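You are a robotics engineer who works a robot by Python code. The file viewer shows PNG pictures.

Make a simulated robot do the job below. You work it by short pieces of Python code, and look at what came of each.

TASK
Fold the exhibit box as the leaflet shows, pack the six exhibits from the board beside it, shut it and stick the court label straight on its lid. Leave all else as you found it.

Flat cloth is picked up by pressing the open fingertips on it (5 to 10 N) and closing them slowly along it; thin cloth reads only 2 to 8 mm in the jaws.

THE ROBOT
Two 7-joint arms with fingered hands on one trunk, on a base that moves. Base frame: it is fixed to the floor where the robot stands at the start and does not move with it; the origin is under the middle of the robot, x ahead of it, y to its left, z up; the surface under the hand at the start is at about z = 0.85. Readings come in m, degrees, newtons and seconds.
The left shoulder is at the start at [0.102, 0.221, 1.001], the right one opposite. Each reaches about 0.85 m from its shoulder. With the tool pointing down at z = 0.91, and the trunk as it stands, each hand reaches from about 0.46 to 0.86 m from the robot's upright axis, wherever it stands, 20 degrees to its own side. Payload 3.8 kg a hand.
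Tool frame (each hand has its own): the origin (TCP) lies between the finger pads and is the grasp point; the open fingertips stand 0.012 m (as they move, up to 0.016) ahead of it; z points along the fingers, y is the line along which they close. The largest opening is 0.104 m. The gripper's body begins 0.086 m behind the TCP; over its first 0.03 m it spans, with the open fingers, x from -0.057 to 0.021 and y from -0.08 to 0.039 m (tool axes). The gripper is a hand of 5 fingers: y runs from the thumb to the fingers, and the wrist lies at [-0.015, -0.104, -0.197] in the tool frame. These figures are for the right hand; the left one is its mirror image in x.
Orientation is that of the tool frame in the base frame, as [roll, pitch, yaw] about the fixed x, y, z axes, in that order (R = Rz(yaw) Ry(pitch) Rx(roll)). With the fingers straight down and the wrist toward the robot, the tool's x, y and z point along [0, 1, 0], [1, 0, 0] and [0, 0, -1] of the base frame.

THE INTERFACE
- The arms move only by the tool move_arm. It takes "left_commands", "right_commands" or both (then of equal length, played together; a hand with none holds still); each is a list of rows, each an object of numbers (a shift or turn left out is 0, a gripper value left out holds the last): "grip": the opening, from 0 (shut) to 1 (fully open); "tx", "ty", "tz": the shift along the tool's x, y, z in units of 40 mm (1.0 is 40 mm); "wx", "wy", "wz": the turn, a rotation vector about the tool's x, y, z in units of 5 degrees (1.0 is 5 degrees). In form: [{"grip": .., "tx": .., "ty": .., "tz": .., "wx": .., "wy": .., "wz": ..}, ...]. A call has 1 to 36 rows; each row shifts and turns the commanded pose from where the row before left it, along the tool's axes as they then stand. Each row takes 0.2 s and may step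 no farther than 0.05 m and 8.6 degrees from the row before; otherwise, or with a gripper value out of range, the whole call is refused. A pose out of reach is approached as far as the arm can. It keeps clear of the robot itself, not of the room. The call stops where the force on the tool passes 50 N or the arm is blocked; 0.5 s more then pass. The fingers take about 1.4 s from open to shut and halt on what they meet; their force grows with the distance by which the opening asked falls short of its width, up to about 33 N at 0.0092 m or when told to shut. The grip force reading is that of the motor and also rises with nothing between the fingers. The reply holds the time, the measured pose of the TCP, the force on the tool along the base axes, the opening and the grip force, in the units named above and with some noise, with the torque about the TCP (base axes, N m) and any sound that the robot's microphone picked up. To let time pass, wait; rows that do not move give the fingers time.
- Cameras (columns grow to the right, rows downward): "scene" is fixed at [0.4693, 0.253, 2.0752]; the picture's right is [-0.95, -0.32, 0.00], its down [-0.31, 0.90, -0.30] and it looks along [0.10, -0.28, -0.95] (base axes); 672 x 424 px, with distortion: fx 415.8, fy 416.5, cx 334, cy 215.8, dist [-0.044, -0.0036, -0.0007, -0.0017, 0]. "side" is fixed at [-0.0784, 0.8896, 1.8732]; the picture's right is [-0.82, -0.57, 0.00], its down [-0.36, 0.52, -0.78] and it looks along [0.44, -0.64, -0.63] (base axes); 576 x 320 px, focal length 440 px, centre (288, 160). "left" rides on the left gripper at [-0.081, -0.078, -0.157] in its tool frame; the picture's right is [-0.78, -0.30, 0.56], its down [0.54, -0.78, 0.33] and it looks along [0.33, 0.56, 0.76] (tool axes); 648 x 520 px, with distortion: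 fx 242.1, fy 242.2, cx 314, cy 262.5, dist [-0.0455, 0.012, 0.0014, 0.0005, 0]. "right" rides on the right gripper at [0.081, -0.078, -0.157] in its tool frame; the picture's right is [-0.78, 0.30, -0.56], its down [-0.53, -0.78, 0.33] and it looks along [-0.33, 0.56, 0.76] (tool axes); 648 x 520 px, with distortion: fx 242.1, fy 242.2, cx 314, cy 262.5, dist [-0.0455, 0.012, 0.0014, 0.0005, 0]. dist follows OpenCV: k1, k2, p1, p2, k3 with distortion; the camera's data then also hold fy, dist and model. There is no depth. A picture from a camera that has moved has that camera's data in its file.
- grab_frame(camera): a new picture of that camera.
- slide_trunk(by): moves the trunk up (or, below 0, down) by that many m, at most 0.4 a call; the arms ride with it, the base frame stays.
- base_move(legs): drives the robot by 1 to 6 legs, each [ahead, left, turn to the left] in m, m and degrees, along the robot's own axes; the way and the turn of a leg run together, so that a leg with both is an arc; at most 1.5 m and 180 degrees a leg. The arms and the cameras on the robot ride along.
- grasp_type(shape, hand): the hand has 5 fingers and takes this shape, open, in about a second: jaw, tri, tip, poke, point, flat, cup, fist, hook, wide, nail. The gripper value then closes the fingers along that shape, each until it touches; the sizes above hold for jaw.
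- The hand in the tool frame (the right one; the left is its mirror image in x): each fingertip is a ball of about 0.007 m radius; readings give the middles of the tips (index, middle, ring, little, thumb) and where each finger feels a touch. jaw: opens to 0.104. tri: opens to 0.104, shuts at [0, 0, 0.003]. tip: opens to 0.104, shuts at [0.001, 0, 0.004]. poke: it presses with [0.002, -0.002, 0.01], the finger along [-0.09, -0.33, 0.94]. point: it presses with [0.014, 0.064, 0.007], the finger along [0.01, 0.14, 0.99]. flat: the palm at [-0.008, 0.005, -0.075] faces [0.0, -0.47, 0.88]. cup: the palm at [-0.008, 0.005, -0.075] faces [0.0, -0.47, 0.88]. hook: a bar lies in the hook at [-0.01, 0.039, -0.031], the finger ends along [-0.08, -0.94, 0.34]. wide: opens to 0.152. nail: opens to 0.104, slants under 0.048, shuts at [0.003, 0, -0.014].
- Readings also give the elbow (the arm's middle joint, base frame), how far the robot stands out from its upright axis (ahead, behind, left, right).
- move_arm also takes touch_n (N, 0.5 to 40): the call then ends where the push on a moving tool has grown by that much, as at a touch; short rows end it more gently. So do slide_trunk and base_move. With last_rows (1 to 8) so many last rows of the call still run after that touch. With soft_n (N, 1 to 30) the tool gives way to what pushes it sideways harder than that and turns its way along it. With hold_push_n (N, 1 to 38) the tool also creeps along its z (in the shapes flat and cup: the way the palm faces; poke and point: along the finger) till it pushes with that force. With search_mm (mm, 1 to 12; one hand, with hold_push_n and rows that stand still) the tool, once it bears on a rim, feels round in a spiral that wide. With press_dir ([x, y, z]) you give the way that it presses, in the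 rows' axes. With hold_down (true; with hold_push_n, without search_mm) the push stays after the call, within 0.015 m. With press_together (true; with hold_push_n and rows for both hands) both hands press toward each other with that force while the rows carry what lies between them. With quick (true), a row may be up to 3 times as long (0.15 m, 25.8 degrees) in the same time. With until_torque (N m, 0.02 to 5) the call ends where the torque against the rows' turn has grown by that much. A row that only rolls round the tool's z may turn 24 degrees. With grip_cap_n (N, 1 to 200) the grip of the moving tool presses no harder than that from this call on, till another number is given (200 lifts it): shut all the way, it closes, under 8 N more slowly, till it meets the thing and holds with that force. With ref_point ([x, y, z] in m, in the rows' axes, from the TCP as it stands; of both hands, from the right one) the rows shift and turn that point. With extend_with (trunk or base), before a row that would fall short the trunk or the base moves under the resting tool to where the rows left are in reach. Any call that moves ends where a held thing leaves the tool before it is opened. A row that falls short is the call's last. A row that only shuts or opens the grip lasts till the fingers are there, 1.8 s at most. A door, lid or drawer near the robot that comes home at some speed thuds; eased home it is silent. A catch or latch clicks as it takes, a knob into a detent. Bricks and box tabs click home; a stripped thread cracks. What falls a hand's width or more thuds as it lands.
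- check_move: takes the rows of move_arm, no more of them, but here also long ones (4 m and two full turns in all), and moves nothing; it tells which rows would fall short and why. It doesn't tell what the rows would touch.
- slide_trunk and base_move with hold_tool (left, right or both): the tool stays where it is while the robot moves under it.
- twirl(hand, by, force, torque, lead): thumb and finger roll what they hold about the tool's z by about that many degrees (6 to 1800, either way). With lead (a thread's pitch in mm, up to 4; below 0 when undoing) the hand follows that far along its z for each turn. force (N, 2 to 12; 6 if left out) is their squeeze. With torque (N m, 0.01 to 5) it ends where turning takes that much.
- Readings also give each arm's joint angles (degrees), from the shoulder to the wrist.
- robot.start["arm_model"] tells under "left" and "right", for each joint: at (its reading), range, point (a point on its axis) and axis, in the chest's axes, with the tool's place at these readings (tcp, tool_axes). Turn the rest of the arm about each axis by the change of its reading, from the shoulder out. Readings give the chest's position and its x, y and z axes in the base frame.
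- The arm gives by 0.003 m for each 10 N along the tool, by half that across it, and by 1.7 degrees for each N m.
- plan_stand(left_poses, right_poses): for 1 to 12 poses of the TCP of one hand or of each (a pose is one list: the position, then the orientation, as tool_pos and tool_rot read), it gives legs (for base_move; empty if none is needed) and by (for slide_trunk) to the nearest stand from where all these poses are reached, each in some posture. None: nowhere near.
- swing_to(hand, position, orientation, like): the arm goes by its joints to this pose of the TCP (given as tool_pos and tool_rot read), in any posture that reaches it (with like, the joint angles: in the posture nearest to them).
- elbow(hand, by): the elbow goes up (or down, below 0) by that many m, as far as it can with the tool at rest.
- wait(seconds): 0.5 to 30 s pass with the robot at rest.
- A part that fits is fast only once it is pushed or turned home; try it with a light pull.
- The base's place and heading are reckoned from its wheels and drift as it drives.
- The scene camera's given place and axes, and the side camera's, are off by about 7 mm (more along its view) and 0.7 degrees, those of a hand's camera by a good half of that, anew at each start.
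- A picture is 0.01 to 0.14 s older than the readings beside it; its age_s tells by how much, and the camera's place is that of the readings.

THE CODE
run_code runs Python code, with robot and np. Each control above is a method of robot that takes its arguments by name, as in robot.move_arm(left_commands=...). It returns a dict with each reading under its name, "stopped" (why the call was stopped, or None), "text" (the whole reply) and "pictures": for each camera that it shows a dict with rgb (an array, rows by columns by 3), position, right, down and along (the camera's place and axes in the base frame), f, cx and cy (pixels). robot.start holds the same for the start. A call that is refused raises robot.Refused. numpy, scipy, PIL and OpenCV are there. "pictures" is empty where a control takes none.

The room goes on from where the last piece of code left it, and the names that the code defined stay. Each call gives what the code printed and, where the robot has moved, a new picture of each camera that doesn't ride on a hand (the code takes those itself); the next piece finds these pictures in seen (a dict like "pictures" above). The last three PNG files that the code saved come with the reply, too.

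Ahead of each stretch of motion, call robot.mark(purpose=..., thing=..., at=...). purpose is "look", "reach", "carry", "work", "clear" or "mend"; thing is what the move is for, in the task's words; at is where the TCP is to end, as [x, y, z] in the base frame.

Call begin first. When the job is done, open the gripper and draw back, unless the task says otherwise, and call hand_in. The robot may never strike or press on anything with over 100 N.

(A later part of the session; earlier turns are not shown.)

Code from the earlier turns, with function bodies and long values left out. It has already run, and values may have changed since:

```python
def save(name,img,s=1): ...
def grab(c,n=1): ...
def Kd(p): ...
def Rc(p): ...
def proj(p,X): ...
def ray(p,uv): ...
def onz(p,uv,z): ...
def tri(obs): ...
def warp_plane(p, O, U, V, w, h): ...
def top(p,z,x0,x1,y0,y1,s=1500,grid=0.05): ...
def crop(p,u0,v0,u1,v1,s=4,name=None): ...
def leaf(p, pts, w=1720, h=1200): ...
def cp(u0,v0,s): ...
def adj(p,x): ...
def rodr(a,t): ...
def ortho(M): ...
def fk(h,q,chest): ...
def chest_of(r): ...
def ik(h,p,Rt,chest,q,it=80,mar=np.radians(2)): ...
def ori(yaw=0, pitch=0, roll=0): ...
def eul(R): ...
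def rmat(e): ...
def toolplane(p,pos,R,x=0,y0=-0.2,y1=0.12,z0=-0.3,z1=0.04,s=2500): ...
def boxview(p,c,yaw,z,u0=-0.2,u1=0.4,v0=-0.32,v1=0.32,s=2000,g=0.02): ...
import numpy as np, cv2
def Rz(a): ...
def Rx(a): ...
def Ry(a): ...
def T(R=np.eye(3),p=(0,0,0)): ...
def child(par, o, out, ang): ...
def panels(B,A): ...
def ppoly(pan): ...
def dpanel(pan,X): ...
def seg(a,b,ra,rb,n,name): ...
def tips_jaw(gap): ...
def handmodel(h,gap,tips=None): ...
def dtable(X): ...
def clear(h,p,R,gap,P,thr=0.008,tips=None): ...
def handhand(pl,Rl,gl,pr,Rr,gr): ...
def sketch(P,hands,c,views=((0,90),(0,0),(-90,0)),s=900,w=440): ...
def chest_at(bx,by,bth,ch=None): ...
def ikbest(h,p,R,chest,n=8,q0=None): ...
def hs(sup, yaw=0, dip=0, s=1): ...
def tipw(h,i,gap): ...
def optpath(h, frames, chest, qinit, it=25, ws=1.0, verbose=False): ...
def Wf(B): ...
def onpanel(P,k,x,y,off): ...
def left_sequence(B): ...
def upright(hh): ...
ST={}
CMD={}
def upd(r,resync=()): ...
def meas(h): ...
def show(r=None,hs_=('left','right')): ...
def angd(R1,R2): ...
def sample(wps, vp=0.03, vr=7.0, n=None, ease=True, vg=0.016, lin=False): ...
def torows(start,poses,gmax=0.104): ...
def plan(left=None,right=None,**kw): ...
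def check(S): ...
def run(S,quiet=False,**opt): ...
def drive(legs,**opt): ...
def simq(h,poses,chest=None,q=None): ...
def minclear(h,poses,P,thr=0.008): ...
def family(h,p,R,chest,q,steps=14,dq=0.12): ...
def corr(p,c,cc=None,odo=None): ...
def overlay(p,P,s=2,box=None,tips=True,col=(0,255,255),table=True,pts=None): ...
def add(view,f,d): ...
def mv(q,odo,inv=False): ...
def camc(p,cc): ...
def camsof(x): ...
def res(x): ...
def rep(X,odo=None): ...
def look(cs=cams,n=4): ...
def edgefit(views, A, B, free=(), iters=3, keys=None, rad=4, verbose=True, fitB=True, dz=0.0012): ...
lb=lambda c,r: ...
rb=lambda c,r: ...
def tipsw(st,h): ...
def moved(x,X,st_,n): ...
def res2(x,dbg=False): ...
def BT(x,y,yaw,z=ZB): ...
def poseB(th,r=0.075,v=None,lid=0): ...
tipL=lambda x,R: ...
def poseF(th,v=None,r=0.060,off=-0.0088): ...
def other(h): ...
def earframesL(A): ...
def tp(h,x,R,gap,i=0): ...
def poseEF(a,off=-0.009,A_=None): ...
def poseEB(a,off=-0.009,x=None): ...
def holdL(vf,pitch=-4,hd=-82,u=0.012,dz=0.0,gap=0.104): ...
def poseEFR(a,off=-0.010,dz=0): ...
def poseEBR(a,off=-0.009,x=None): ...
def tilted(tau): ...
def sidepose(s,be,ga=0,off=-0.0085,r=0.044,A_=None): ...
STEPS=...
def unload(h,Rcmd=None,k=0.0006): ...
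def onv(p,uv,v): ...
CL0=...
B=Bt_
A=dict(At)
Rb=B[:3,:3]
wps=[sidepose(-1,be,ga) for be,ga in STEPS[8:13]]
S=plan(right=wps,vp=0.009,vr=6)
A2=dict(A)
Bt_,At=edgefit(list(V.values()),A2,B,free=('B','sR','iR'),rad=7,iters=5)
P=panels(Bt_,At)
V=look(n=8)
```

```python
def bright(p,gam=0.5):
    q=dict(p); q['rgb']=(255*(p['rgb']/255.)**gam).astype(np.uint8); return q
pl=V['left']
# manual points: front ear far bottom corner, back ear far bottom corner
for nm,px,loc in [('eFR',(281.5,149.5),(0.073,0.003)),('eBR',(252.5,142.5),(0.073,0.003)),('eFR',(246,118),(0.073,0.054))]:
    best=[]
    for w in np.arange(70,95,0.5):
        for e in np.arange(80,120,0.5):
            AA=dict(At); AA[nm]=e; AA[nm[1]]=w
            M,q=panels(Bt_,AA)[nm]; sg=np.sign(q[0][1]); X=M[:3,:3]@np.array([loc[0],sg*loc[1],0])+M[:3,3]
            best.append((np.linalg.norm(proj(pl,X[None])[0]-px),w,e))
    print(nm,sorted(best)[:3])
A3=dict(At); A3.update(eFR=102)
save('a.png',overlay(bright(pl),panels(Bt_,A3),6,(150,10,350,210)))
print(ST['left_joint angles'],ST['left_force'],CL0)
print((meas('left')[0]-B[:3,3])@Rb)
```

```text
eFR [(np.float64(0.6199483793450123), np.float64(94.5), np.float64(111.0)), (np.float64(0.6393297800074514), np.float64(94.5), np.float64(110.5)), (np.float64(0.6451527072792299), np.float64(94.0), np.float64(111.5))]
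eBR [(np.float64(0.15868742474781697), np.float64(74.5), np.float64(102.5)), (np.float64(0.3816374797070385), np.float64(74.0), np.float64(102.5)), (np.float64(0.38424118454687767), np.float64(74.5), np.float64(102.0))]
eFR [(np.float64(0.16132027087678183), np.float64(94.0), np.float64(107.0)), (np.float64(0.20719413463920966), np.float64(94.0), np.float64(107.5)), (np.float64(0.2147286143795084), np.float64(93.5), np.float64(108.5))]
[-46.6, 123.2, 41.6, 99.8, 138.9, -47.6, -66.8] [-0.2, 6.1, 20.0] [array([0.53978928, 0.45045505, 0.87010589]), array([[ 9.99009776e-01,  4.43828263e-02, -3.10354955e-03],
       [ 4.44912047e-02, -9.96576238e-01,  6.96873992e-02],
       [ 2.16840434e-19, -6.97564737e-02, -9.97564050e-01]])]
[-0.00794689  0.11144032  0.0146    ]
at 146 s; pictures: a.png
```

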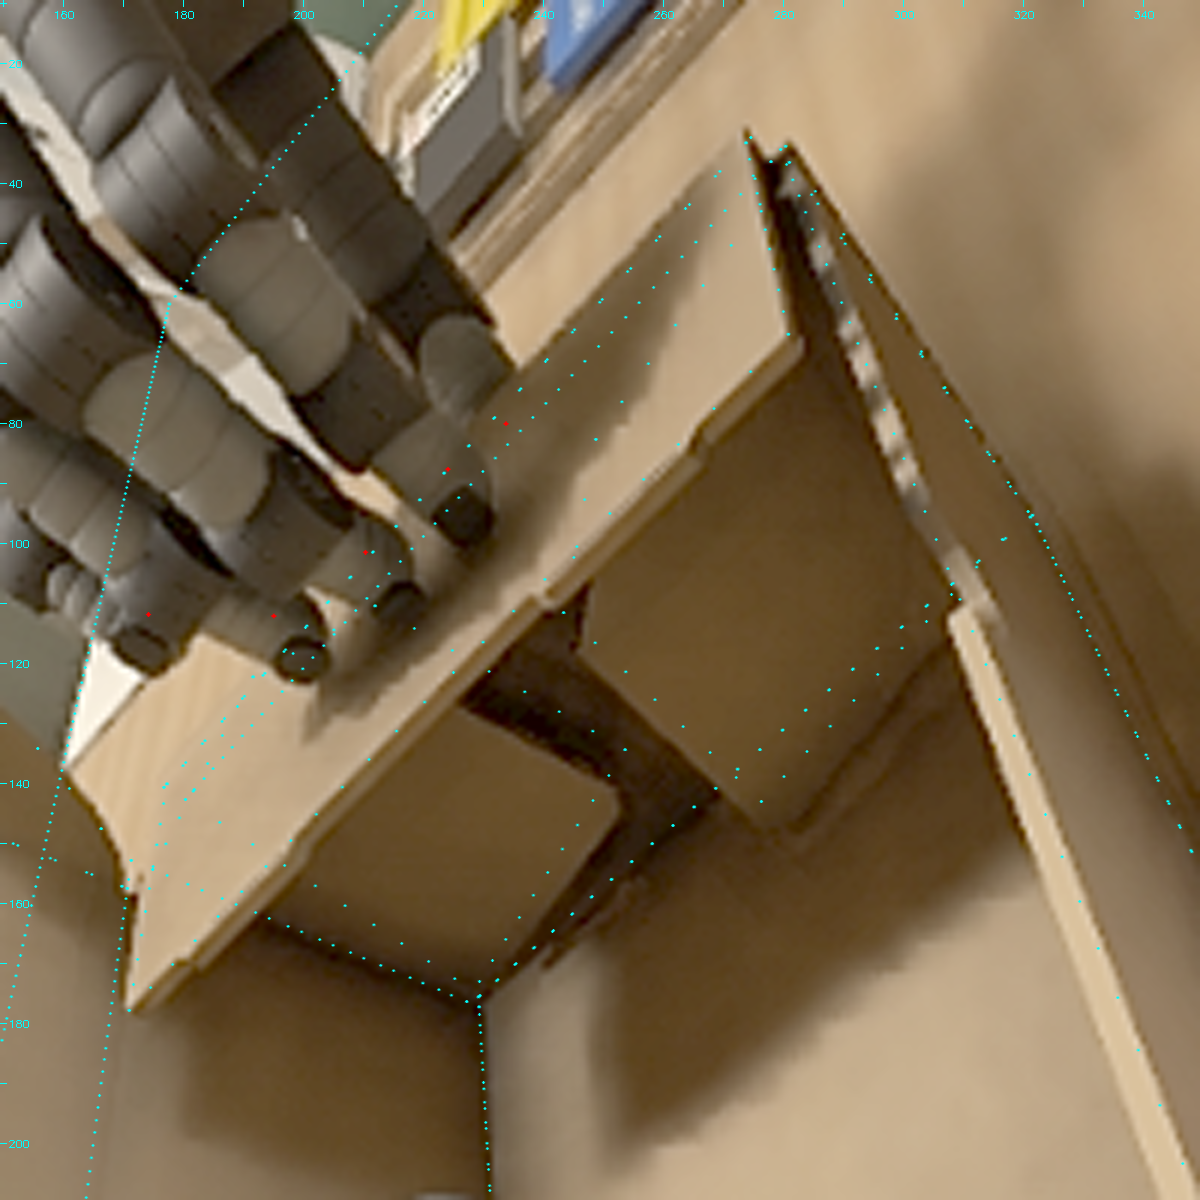

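```python
p0,R0,g0=CMD['right']
tgt=(p0+Rb@np.array([0,-0.005,0.0155]),R0,g0)
robot.mark(purpose='mend',thing='right inner flap of the exhibit box',at=[float(x) for x in tgt[0]])
S=plan(right=[tgt],vp=0.008)
r=run(S)
V=look(n=8)
Bt_,At=edgefit(list(V.values()),At,B,free=('B','sR','iR'),rad=5,iters=4)
save('a.png',overlay(bright(V['left']),panels(Bt_,At),6,(150,10,350,210)))
save('b.png',crop(bright(V['side']),160,140,300,290,7))
```

```text
t 146.9 stopped: None
  right [0.5191, 0.2282, 0.937] [163.6, 0.4, 175.5] err [-2.4 -0.3  3.8] 0.6 F [-0.6, -1.9, 6.4] T [0.25, -0.08, -0.06] gap 0.0518 0.1 q [ 64  29 -40  93  95 -79 -45] el [0.2598, -0.0789, 0.9632]
   left_still pressing with : 20
   left_touch : [None, [0.007, 0.0618, 0.0119], None, None, None]
   right_touch : [None, [-0.0087, 0.0332, 0.0135], None, None, None]
   right joints allow a turn about the tool's z of : [200.0, -130.0]
fit [ 0.5403  0.3408 -4.7201 76.5566 90.8021 84.7587] n 692 med 0.76
at 147 s; pictures: scene, side, a.png, b.png
```

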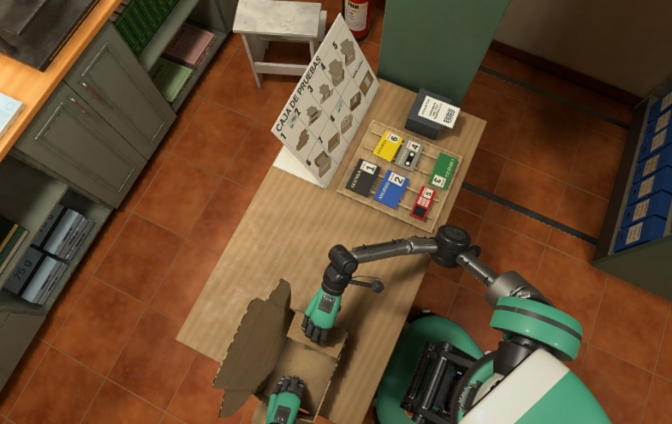

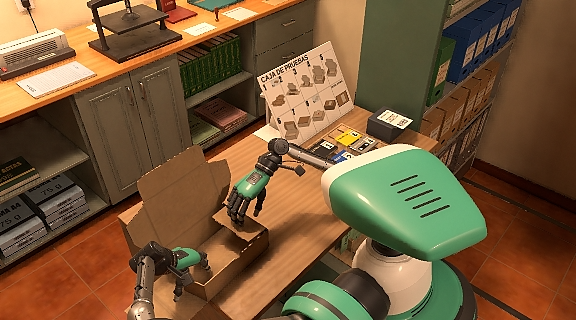

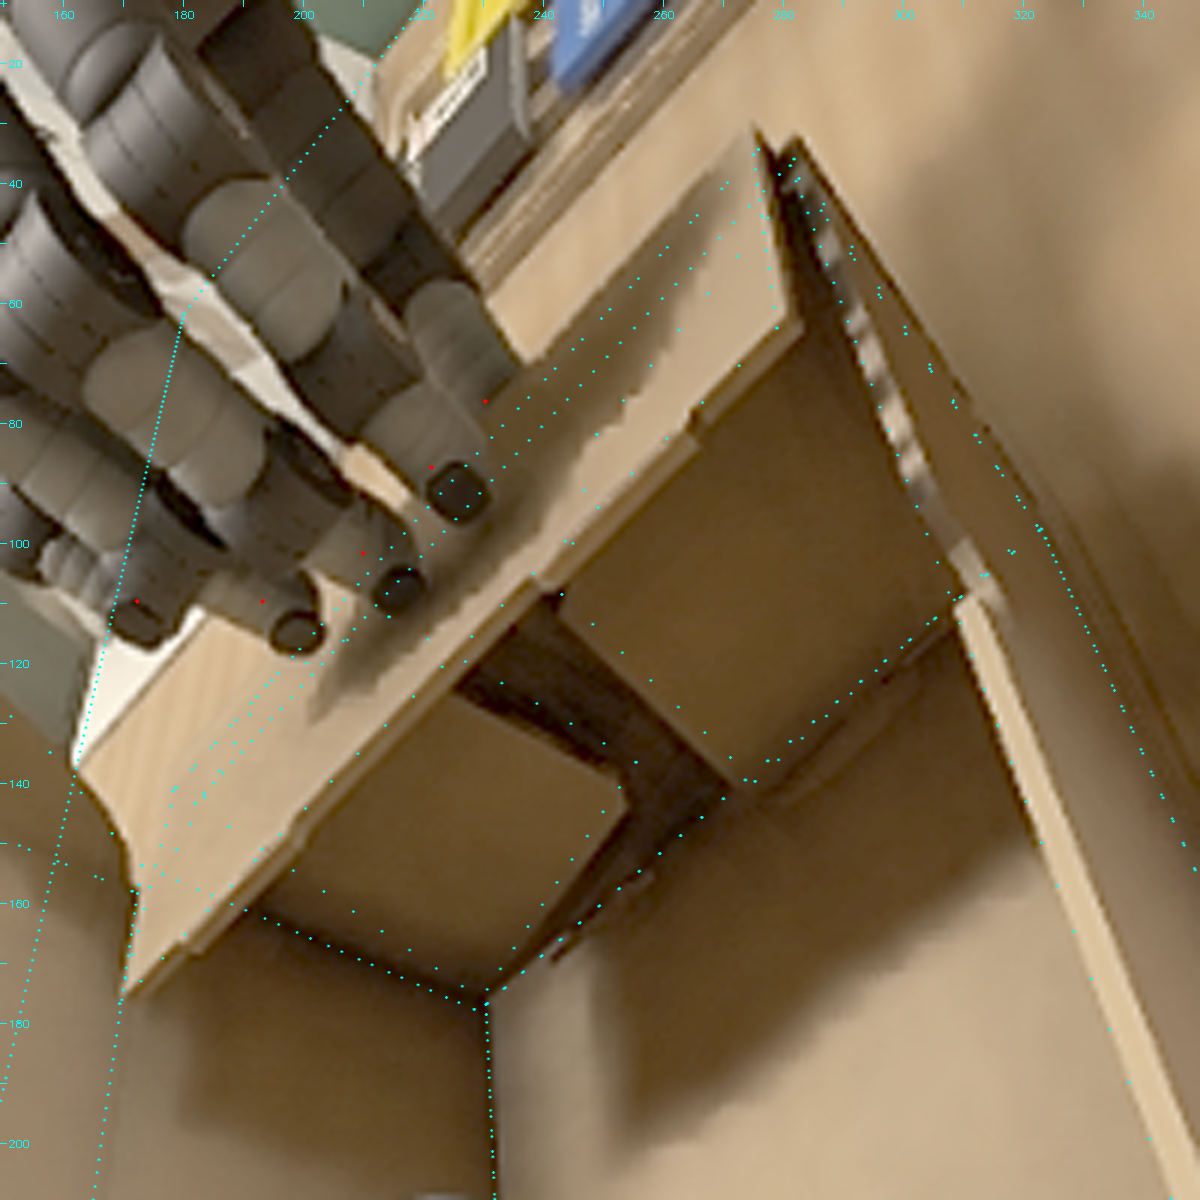

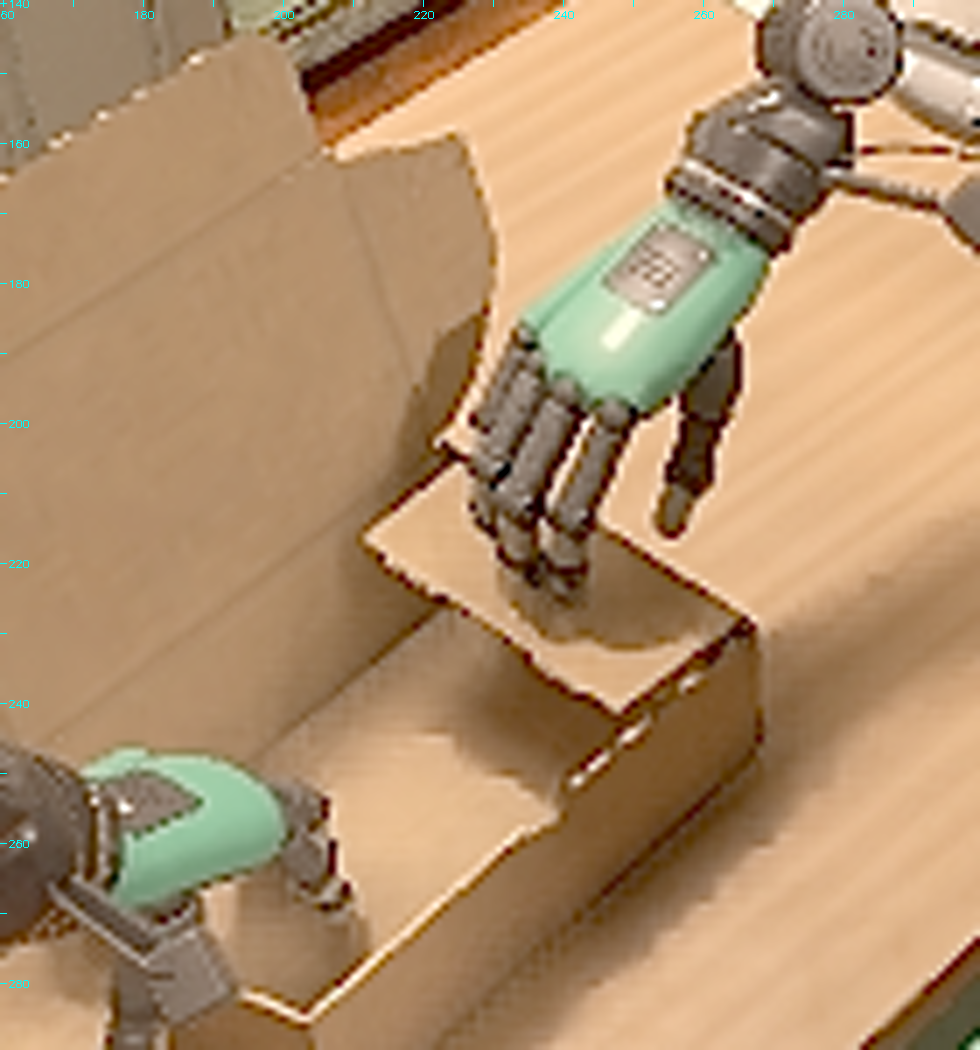

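```python
Bk=76.5
def earpose(Bang,gap,x=0.056,y=0.040,e=93,hd=-86,pitch=0,B0=Bk):
    P=panels(B,{'B':Bang,'eBL':e}); M,q=P['eBL']; sg=np.sign(q[0][1])
    X=M[:3,:3]@np.array([x,sg*y,0])+M[:3,3]
    R=Rb@Ry(-(Bang-B0))@ori(hd,pitch)
    return (X,R,gap)
for Bang in (76.5,84,91):
    p,R,g=earpose(Bang,0.003); print(np.round((p-B[:3,3])@Rb,4),np.round(Rb.T@R[:,2],2))
A.update(B=76.5,sR=91,iR=85,eFR=94,eBR=99)
P=panels(B,A)
old=list(CMD['left']); unload('left',CL0[1])
e0=earpose(Bk,0.03); 
w1=(CL0[0]+[0,0,0.012],CL0[1],0.104)
wps=[w1,(e0[0]+Rb@[-0.002,0.004,0],e0[1],0.055),earpose(Bk,0.02)]
S=plan(left=wps,vp=0.015)
print(minclear('left',S['left'],P))
for x in simq('left',S['left'][::2]+[earpose(b,0.003) for b in (76.5,84,91)]): print(x)
print(minclear('left',[earpose(b,0.003) for b in (76.5,84,91)],lambda i:panels(B,dict(A,B=(76.5,84,91)[i],eBL=93))))
print(handhand(*earpose(91,0.003),*CMD['right']))
check(S)
```

```text
[0.0345 0.1171 0.0519] [ 0.  0. -1.]
[0.0281 0.1171 0.0456] [ 0.13 -0.   -0.99]
[0.0229 0.1171 0.039 ] [ 0.25  0.   -0.97]
[(-7.7, 0, 'base', 'middle_tip'), (-7.3, 0, 'base', 'index_tip'), (-5.9, 0, 'table', 'middle_tip'), (-5.3, 8, 'eBL', 'thumb'), (-4.9, 0, 'table', 'index_tip'), (-4.4, 0, 'base', 'ring_tip'), (-3.4, 8, 'eBL', 'thumb_tip'), (-2.0, 0, 'table', 'ring_tip'), (-0.8, 0, 'base', 'middle'), (-0.0, 0, 'base', 'index'), (1.5, 0, 'sL', 'thumb_tip'), (1.6, 0, 'table', 'middle'), (2.4, 0, 'table', 'index'), (3.1, 0, 'base', 'ring'), (5.5, 0, 'table', 'ring'), (6.1, 0, 'eFL', 'thumb')]
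(array([-47, 126,  41,  98, 139, -48, -66]), np.float64(0.0), np.float64(0.0), array([0.3 , 0.71, 1.19]))
(array([-45, 125,  42,  98, 139, -51, -65]), np.float64(0.0), np.float64(0.0), array([0.29, 0.72, 1.19]))
(array([-49, 127,  46,  89, 145, -56, -72]), np.float64(0.0), np.float64(0.0), array([0.3 , 0.71, 1.19]))
(array([-51, 128,  48,  86, 147, -58, -75]), np.float64(0.0), np.float64(0.0), array([0.31, 0.7 , 1.18]))
(array([-51, 129,  48,  85, 147, -58, -74]), np.float64(0.0), np.float64(0.0), array([0.31, 0.7 , 1.18]))
(array([-51, 129,  48,  85, 147, -58, -74]), np.float64(0.0), np.float64(0.0), array([0.31, 0.7 , 1.18]))
(array([-47, 123,  46,  95, 141, -49, -75]), np.float64(0.0), np.float64(0.0), array([0.29, 0.72, 1.18]))
(array([-45, 119,  44, 102, 135, -41, -75]), np.float64(0.0), np.float64(0.0), array([0.27, 0.74, 1.18]))
[(0.3, 0, 'eBL', 'middle_tip'), (0.7, 0, 'eBL', 'index_tip'), (0.7, 0, 'eBL', 'thumb'), (1.0, 0, 'eBL', 'ring_tip'), (1.0, 0, 'eBL', 'thumb_tip'), (2.4, 0, 'eBL', 'little_tip'), (3.4, 0, 'eBL', 'index'), (3.6, 0, 'eBL', 'middle'), (4.2, 0, 'eBL', 'ring'), (4.3, 0, 'eBL', 'little')]
(149.7, 'middle', 'ring_tip')
check 9 rows: every row is in reach
left fingertips at the last pose, as now bent (base frame): [[0.574, 0.398, 0.903], [0.59, 0.397, 0.902], [0.608, 0.396, 0.905], [0.623, 0.398, 0.925], [0.58, 0.516, 0.904]]
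at 147 s; pictures: scene, side
```

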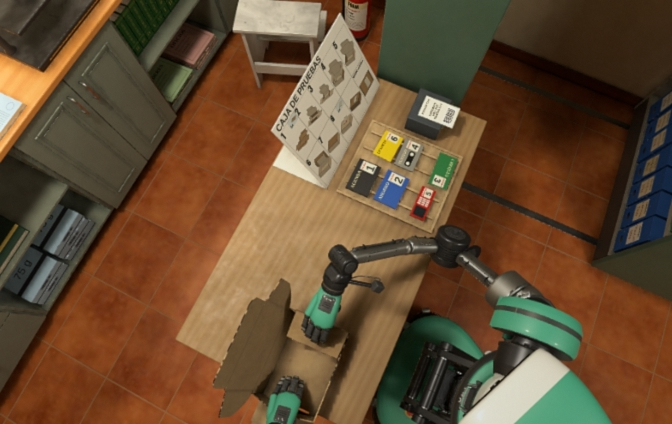

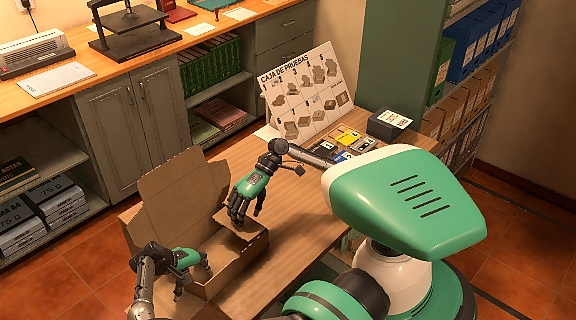

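```python
robot.mark(purpose='reach',thing='back-left ear of the exhibit box',at=[float(x) for x in e0[0]])
S=plan(left=wps[:2],vp=0.015)
r=run(S)
if r['stopped']:
    S=plan(left=wps[1:2],vp=0.015); r=run(S)
print(r['right_force'])
upd(r,('left',))
V=look()
Bt_,At=edgefit(list(V.values()),A,B,free=('B','sR','iR','eBL','F'),rad=4,iters=3)
save('a.png',overlay(bright(V['left']),panels(Bt_,At),2))
save('b.png',overlay(bright(V['side']),panels(Bt_,At),5,(110,140,300,320)))
```

```text
t 148.8 stopped: None
  left [0.5778, 0.4601, 0.9065] [-179.4, -0.1, -0.1] err [-1.1  2.5  2.9] 0.6 F [0.1, -1.2, 0.3] T [0.01, -0.02, 0.02] gap 0.056 0.1 q [-49 127  47  88 145 -58 -73] el [0.3072, 0.7068, 1.187]
   right_touch : [None, [-0.0087, 0.0337, 0.0123], None, None, None]
   left joints allow a turn about the tool's z of : [60.0, -60.0]
[-1.3, -0.1, 5.7]
fit [ 0.5386  0.3416 -4.571  76.7385 90.7187 85.4203 80.7418 92.1792] n 741 med 0.91
at 149 s; pictures: scene, side, a.png, b.png
```

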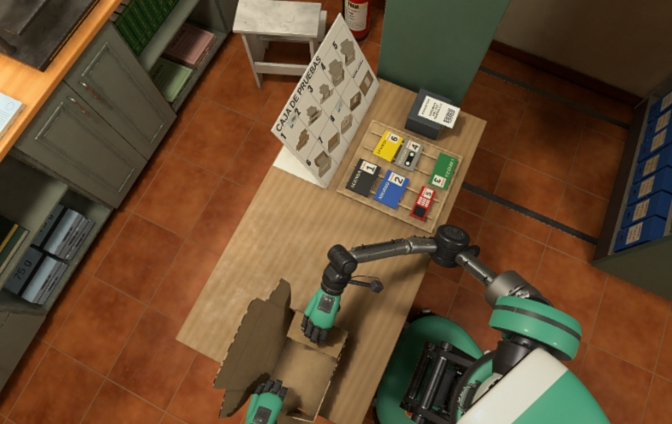

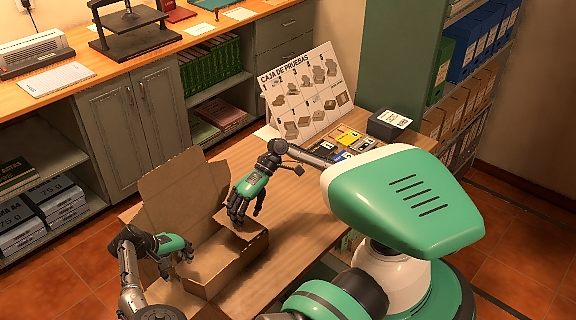

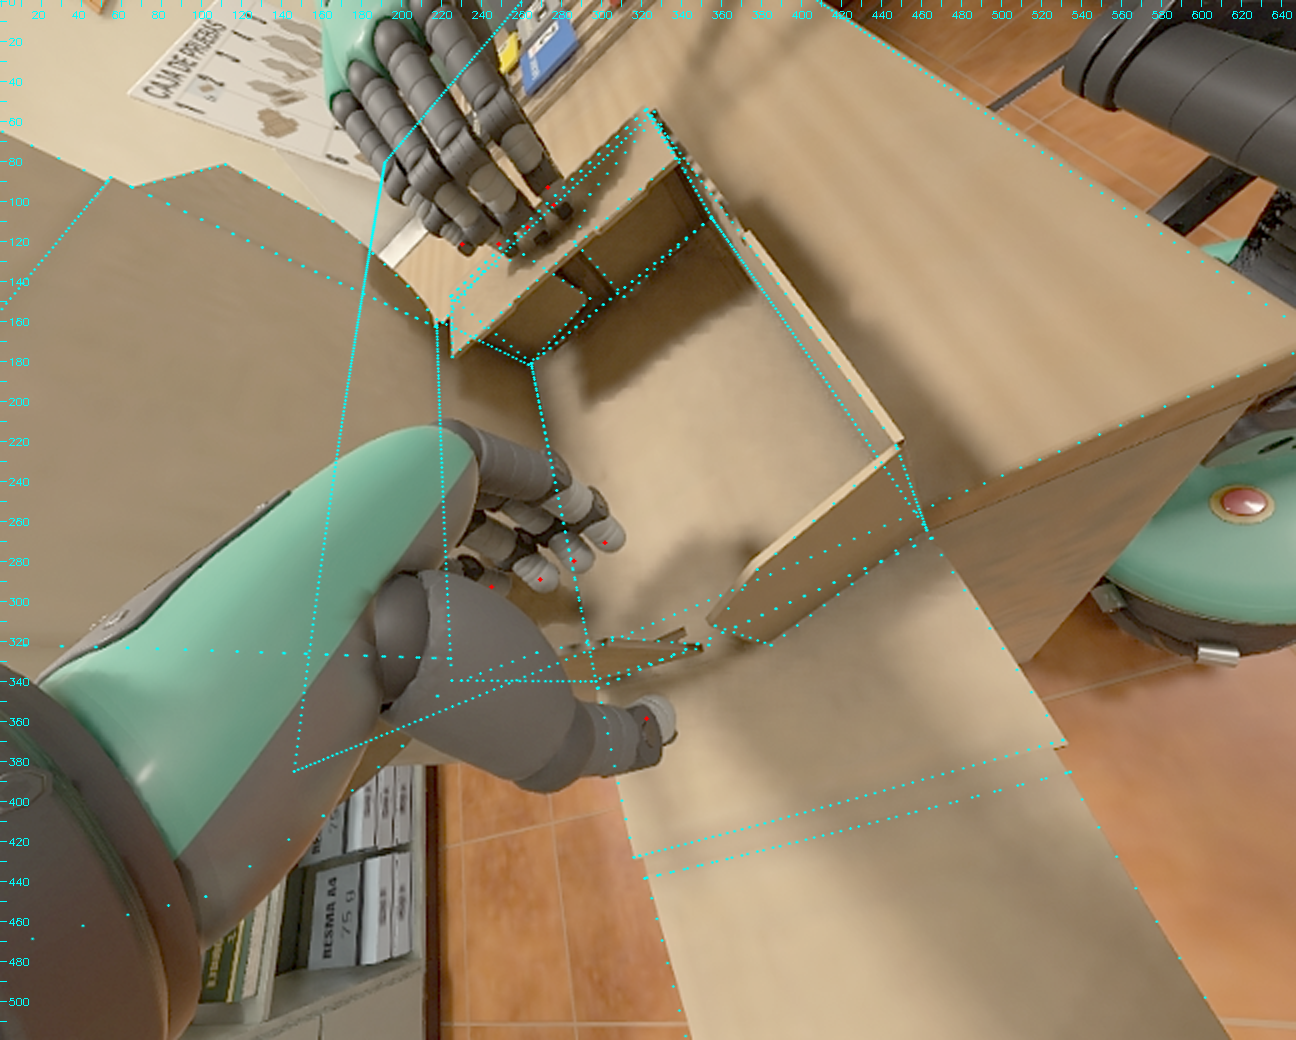

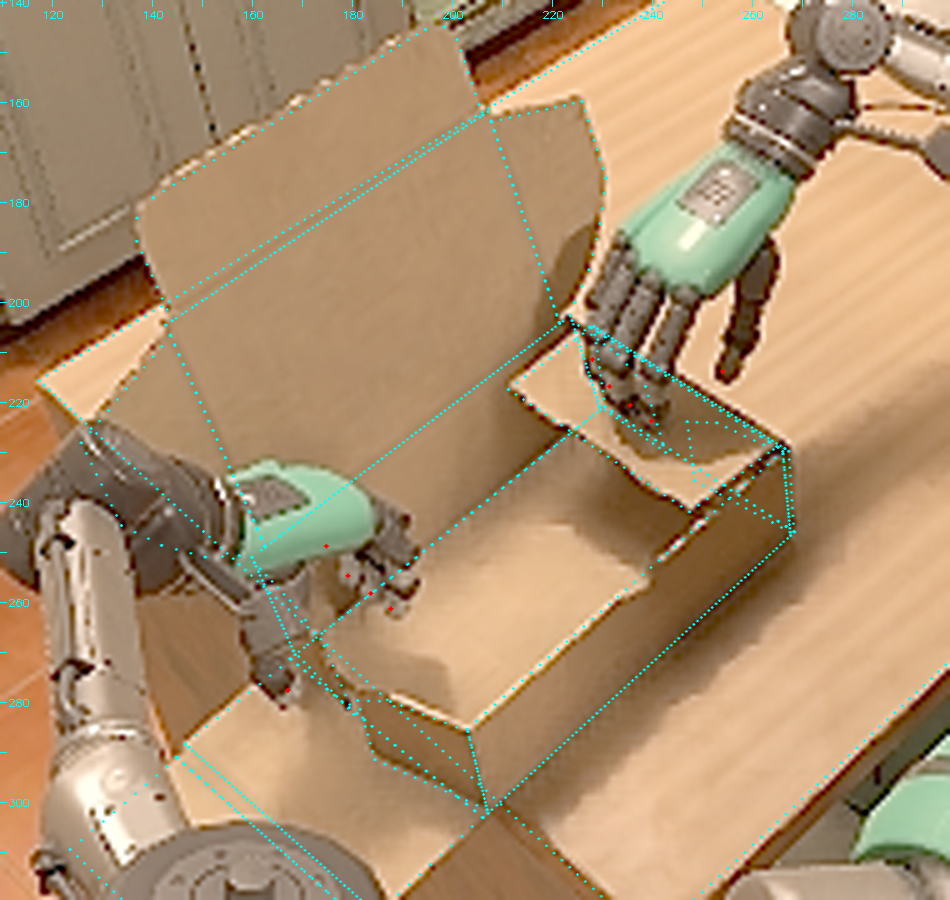

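```python
B=BT(0.5386,0.3408,-4.45,B[2,3]); W=Wf(B); Rb=B[:3,:3]
Bk=76.7
e0=earpose(Bk,0.0,B0=Bk)
S=plan(left=[(e0[0],e0[1],0.012)],vp=0.015,vg=0.012)
S['left']+= [(e0[0],e0[1],0.0)]
r=run(S,grip_cap_n=20)
robot.mark(purpose='work',thing='back wall of the exhibit box',at=[float(x) for x in earpose(91,0,B0=Bk)[0]])
w=[earpose(b,0.0,B0=Bk) for b in (81,86,91)]
w=[(p-[0,0,0.001],R,g) for p,R,g in w]
S=plan(left=w,vp=0.005,vr=3)
r=run(S); print(r['right_force'])
V=look()
A.update(B=89,eBL=93)
Bt_,At=edgefit(list(V.values()),A,B,free=('B','sR','iR','lid','F'),rad=6,iters=4)
save('a.png',overlay(bright(V['left']),panels(Bt_,At),2))
save('b.png',overlay(bright(V['side']),panels(Bt_,At),5,(110,140,300,320)))
```

```text
t 151.2 stopped: None
  left [0.5822, 0.4534, 0.9027] [179.9, 0.2, -0.5] err [ 0.3 -1.5 -0.8] 0.2 F [0.1, -0.2, 1.1] T [-0.03, 0.05, 0.02] gap 0.0094 20.2 q [-51 128  48  86 147 -58 -74] el [0.3123, 0.7007, 1.1835]
   left_touch : [[-0.0059, 0.0046, 0.0018], [0.0111, 0.003, 0.0018], [0.0273, 0.002, -0.0008], None, [-0.0013, 0.0012, 0.0009]]
   right_touch : [None, [-0.0094, 0.0335, 0.0123], None, None, None]
   left joints allow a turn about the tool's z of : [50.0, -60.0]
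t 153.1 stopped: None
  left [0.5704, 0.4548, 0.8892] [178.7, -14.0, -0.2] err [-0.1 -0.9 -0.5] 0.4 F [-0.8, -0.9, 1.4] T [0.0, -0.02, -0.04] gap 0.0075 19.8 q [-45 118  44 102 135 -42 -75] el [0.275, 0.7407, 1.1716]
   left_touch : [[-0.0058, 0.0037, 0.0031], [0.0108, 0.0026, 0.0015], [0.0273, 0.0018, -0.0008], [0.0419, 0.0007, -0.0116], [-0.0016, 0.0006, 0.0003]]
   right_touch : [None, [-0.0094, 0.0336, 0.0119], None, None, None]
   left joints allow a turn about the tool's z of : [140.0, -30.0]
[0.7, 0.1, 1.0]
fit [ 0.5394  0.342  -4.6023 92.404  89.0679 92.0849 -3.2609 92.2932] n 628 med 0.88
at 153 s; pictures: scene, side, a.png, b.png
```

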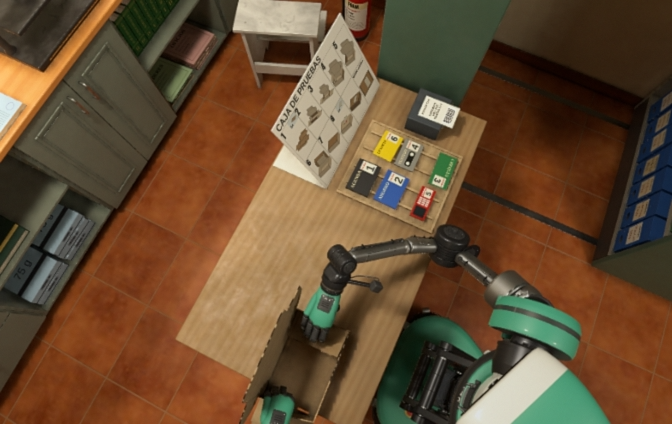

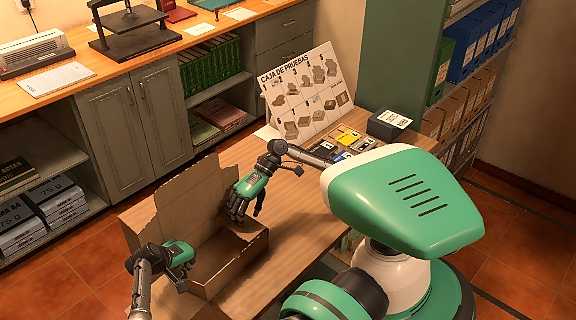

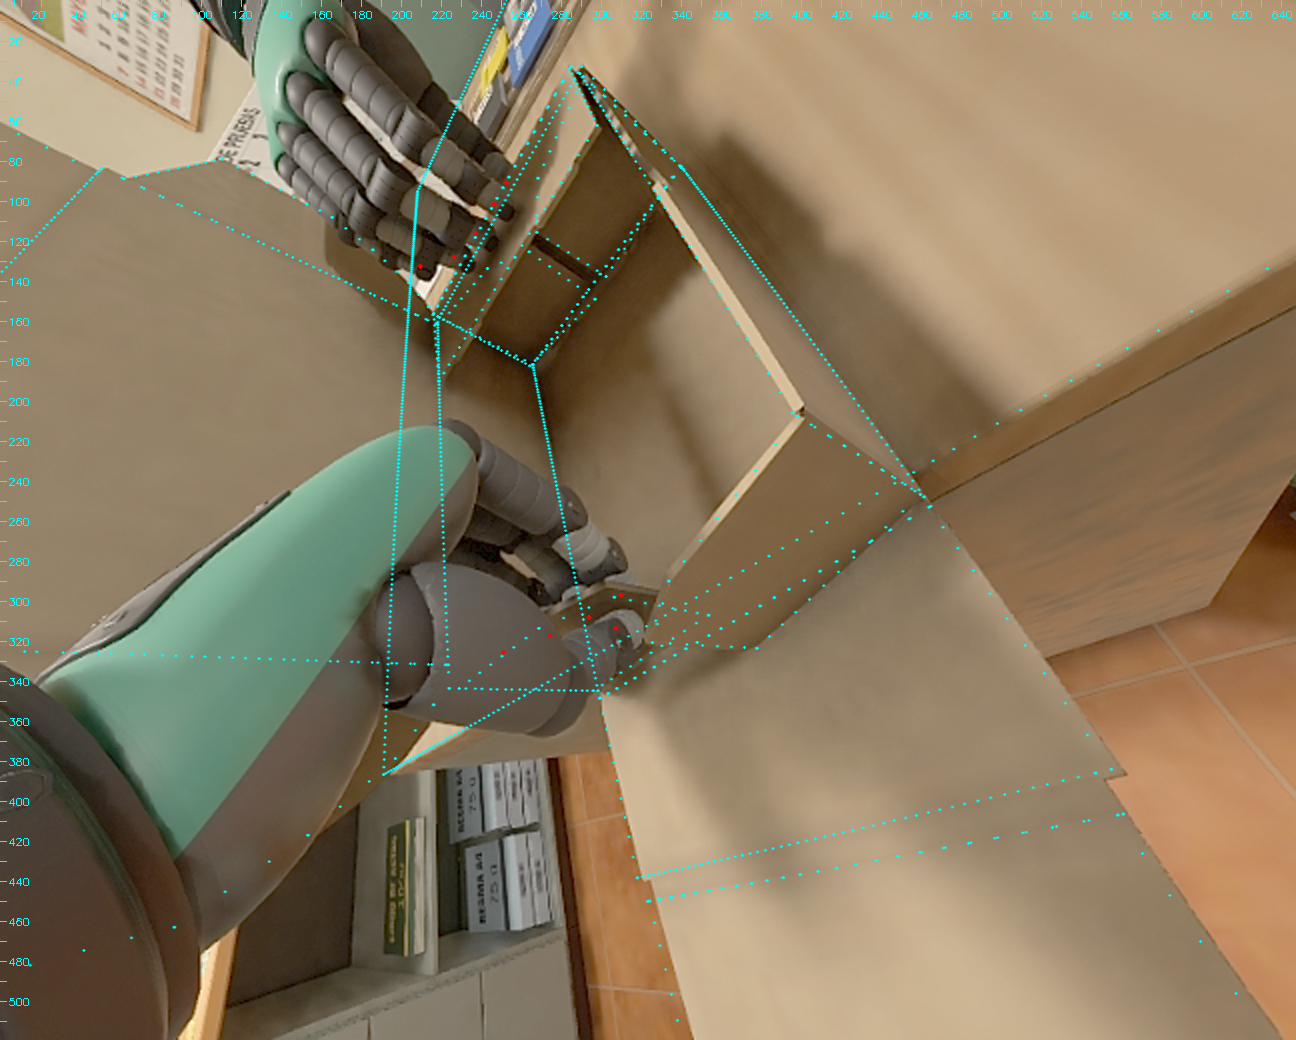

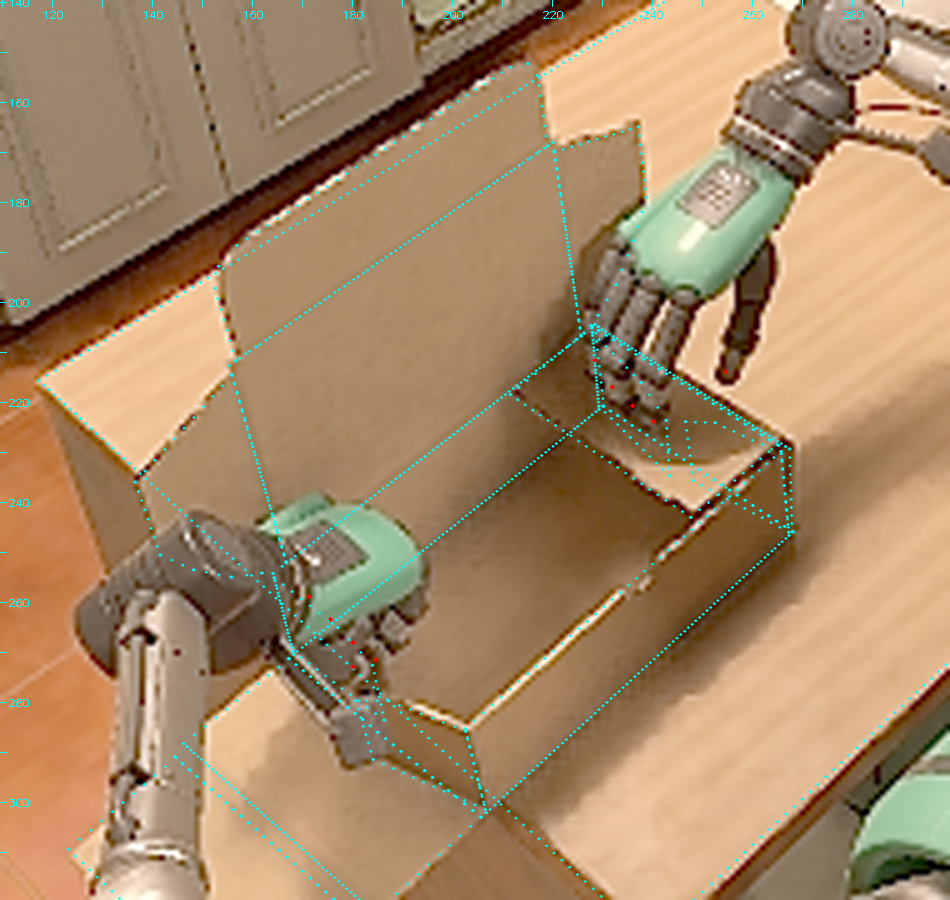

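```python
upd(r,())
B=BT(0.539,0.341,-4.5,B[2,3]); W=Wf(B); Rb=B[:3,:3]
wps=[sidepose(-1,90,ga) for ga in (105,120,135,150,165)]
S=plan(right=wps,vp=0.007,vr=6,vg=0.008)
P=panels(B,dict(A,B=91,lid=-2))
print(minclear('right',S['right'],{k:v for k,v in P.items() if k not in('pR','iR')}))
check(S)
robot.mark(purpose='work',thing='right inner flap of the exhibit box',at=[float(x) for x in wps[-1][0]])
r=run(S,touch_n=9); print(r['left_force'])
V=look()
A.update(B=91,lid=-2,sR=90,iR=163)
Bt_,At=edgefit(list(V.values()),A,B,free=('B','sR','iR','lid','F'),rad=4,iters=3)
save('a.png',overlay(bright(V['left']),panels(Bt_,At),5,(170,10,400,230)))
save('b.png',overlay(bright(V['side']),panels(Bt_,At),5,(110,140,300,320)))
save('c.png',crop(bright(V['right']),130,170,430,440,4))
```

```text
[(3.1, 8, 'sR', 'thumb_tip'), (3.2, 8, 'sR', 'thumb'), (5.2, 8, 'eBR', 'middle_tip'), (7.2, 8, 'eBR', 'ring_tip'), (7.3, 8, 'eBR', 'middle')]
check 9 rows: every row is in reach
right fingertips at the last pose, as now bent (base frame): [[0.519, 0.262, 0.885], [0.536, 0.26, 0.885], [0.553, 0.259, 0.889], [0.568, 0.259, 0.901], [0.519, 0.193, 0.884]]
t 155.9 stopped: stopped in row 9 (right hand): the held thing left the tool; the commanded pose is now the measured one
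  right [0.5208, 0.2284, 0.8895] [177.4, 0.0, 175.3] err [0. 0. 0.] 0.0 F [-0.6, 1.4, -0.6] T [0.02, -0.01, 0.0] gap 0.0281 8.3 q [ 67  27 -48  91  86 -83 -41] el [0.2745, -0.0672, 0.9737]
   left_touch : [[-0.0045, 0.0039, 0.0028], [0.0098, 0.0029, 0.0021], [0.027, 0.0023, 0.0004], [0.0428, 0.0029, -0.0115], [-0.0005, 0.0008, 0.0007]]
   right_touch : [[0.0062, 0.0151, 0.0047], [-0.011, 0.0149, 0.0059], None, None, [0.0007, -0.0104, 0.0024]]
   right joints allow a turn about the tool's z of : [200.0, -130.0]
   stopped in row 9 (right hand) : the held thing left the tool; the commanded pose is now the measured one
[-0.7, -0.5, 0.5]
fit [ 5.392000e-01  3.403000e-01 -4.812600e+00  9.013430e+01  8.923340e+01
  1.566798e+02  4.520000e-02  9.186690e+01] n 524 med 0.88
at 157 s; pictures: scene, side, a.png, b.png, c.png
```

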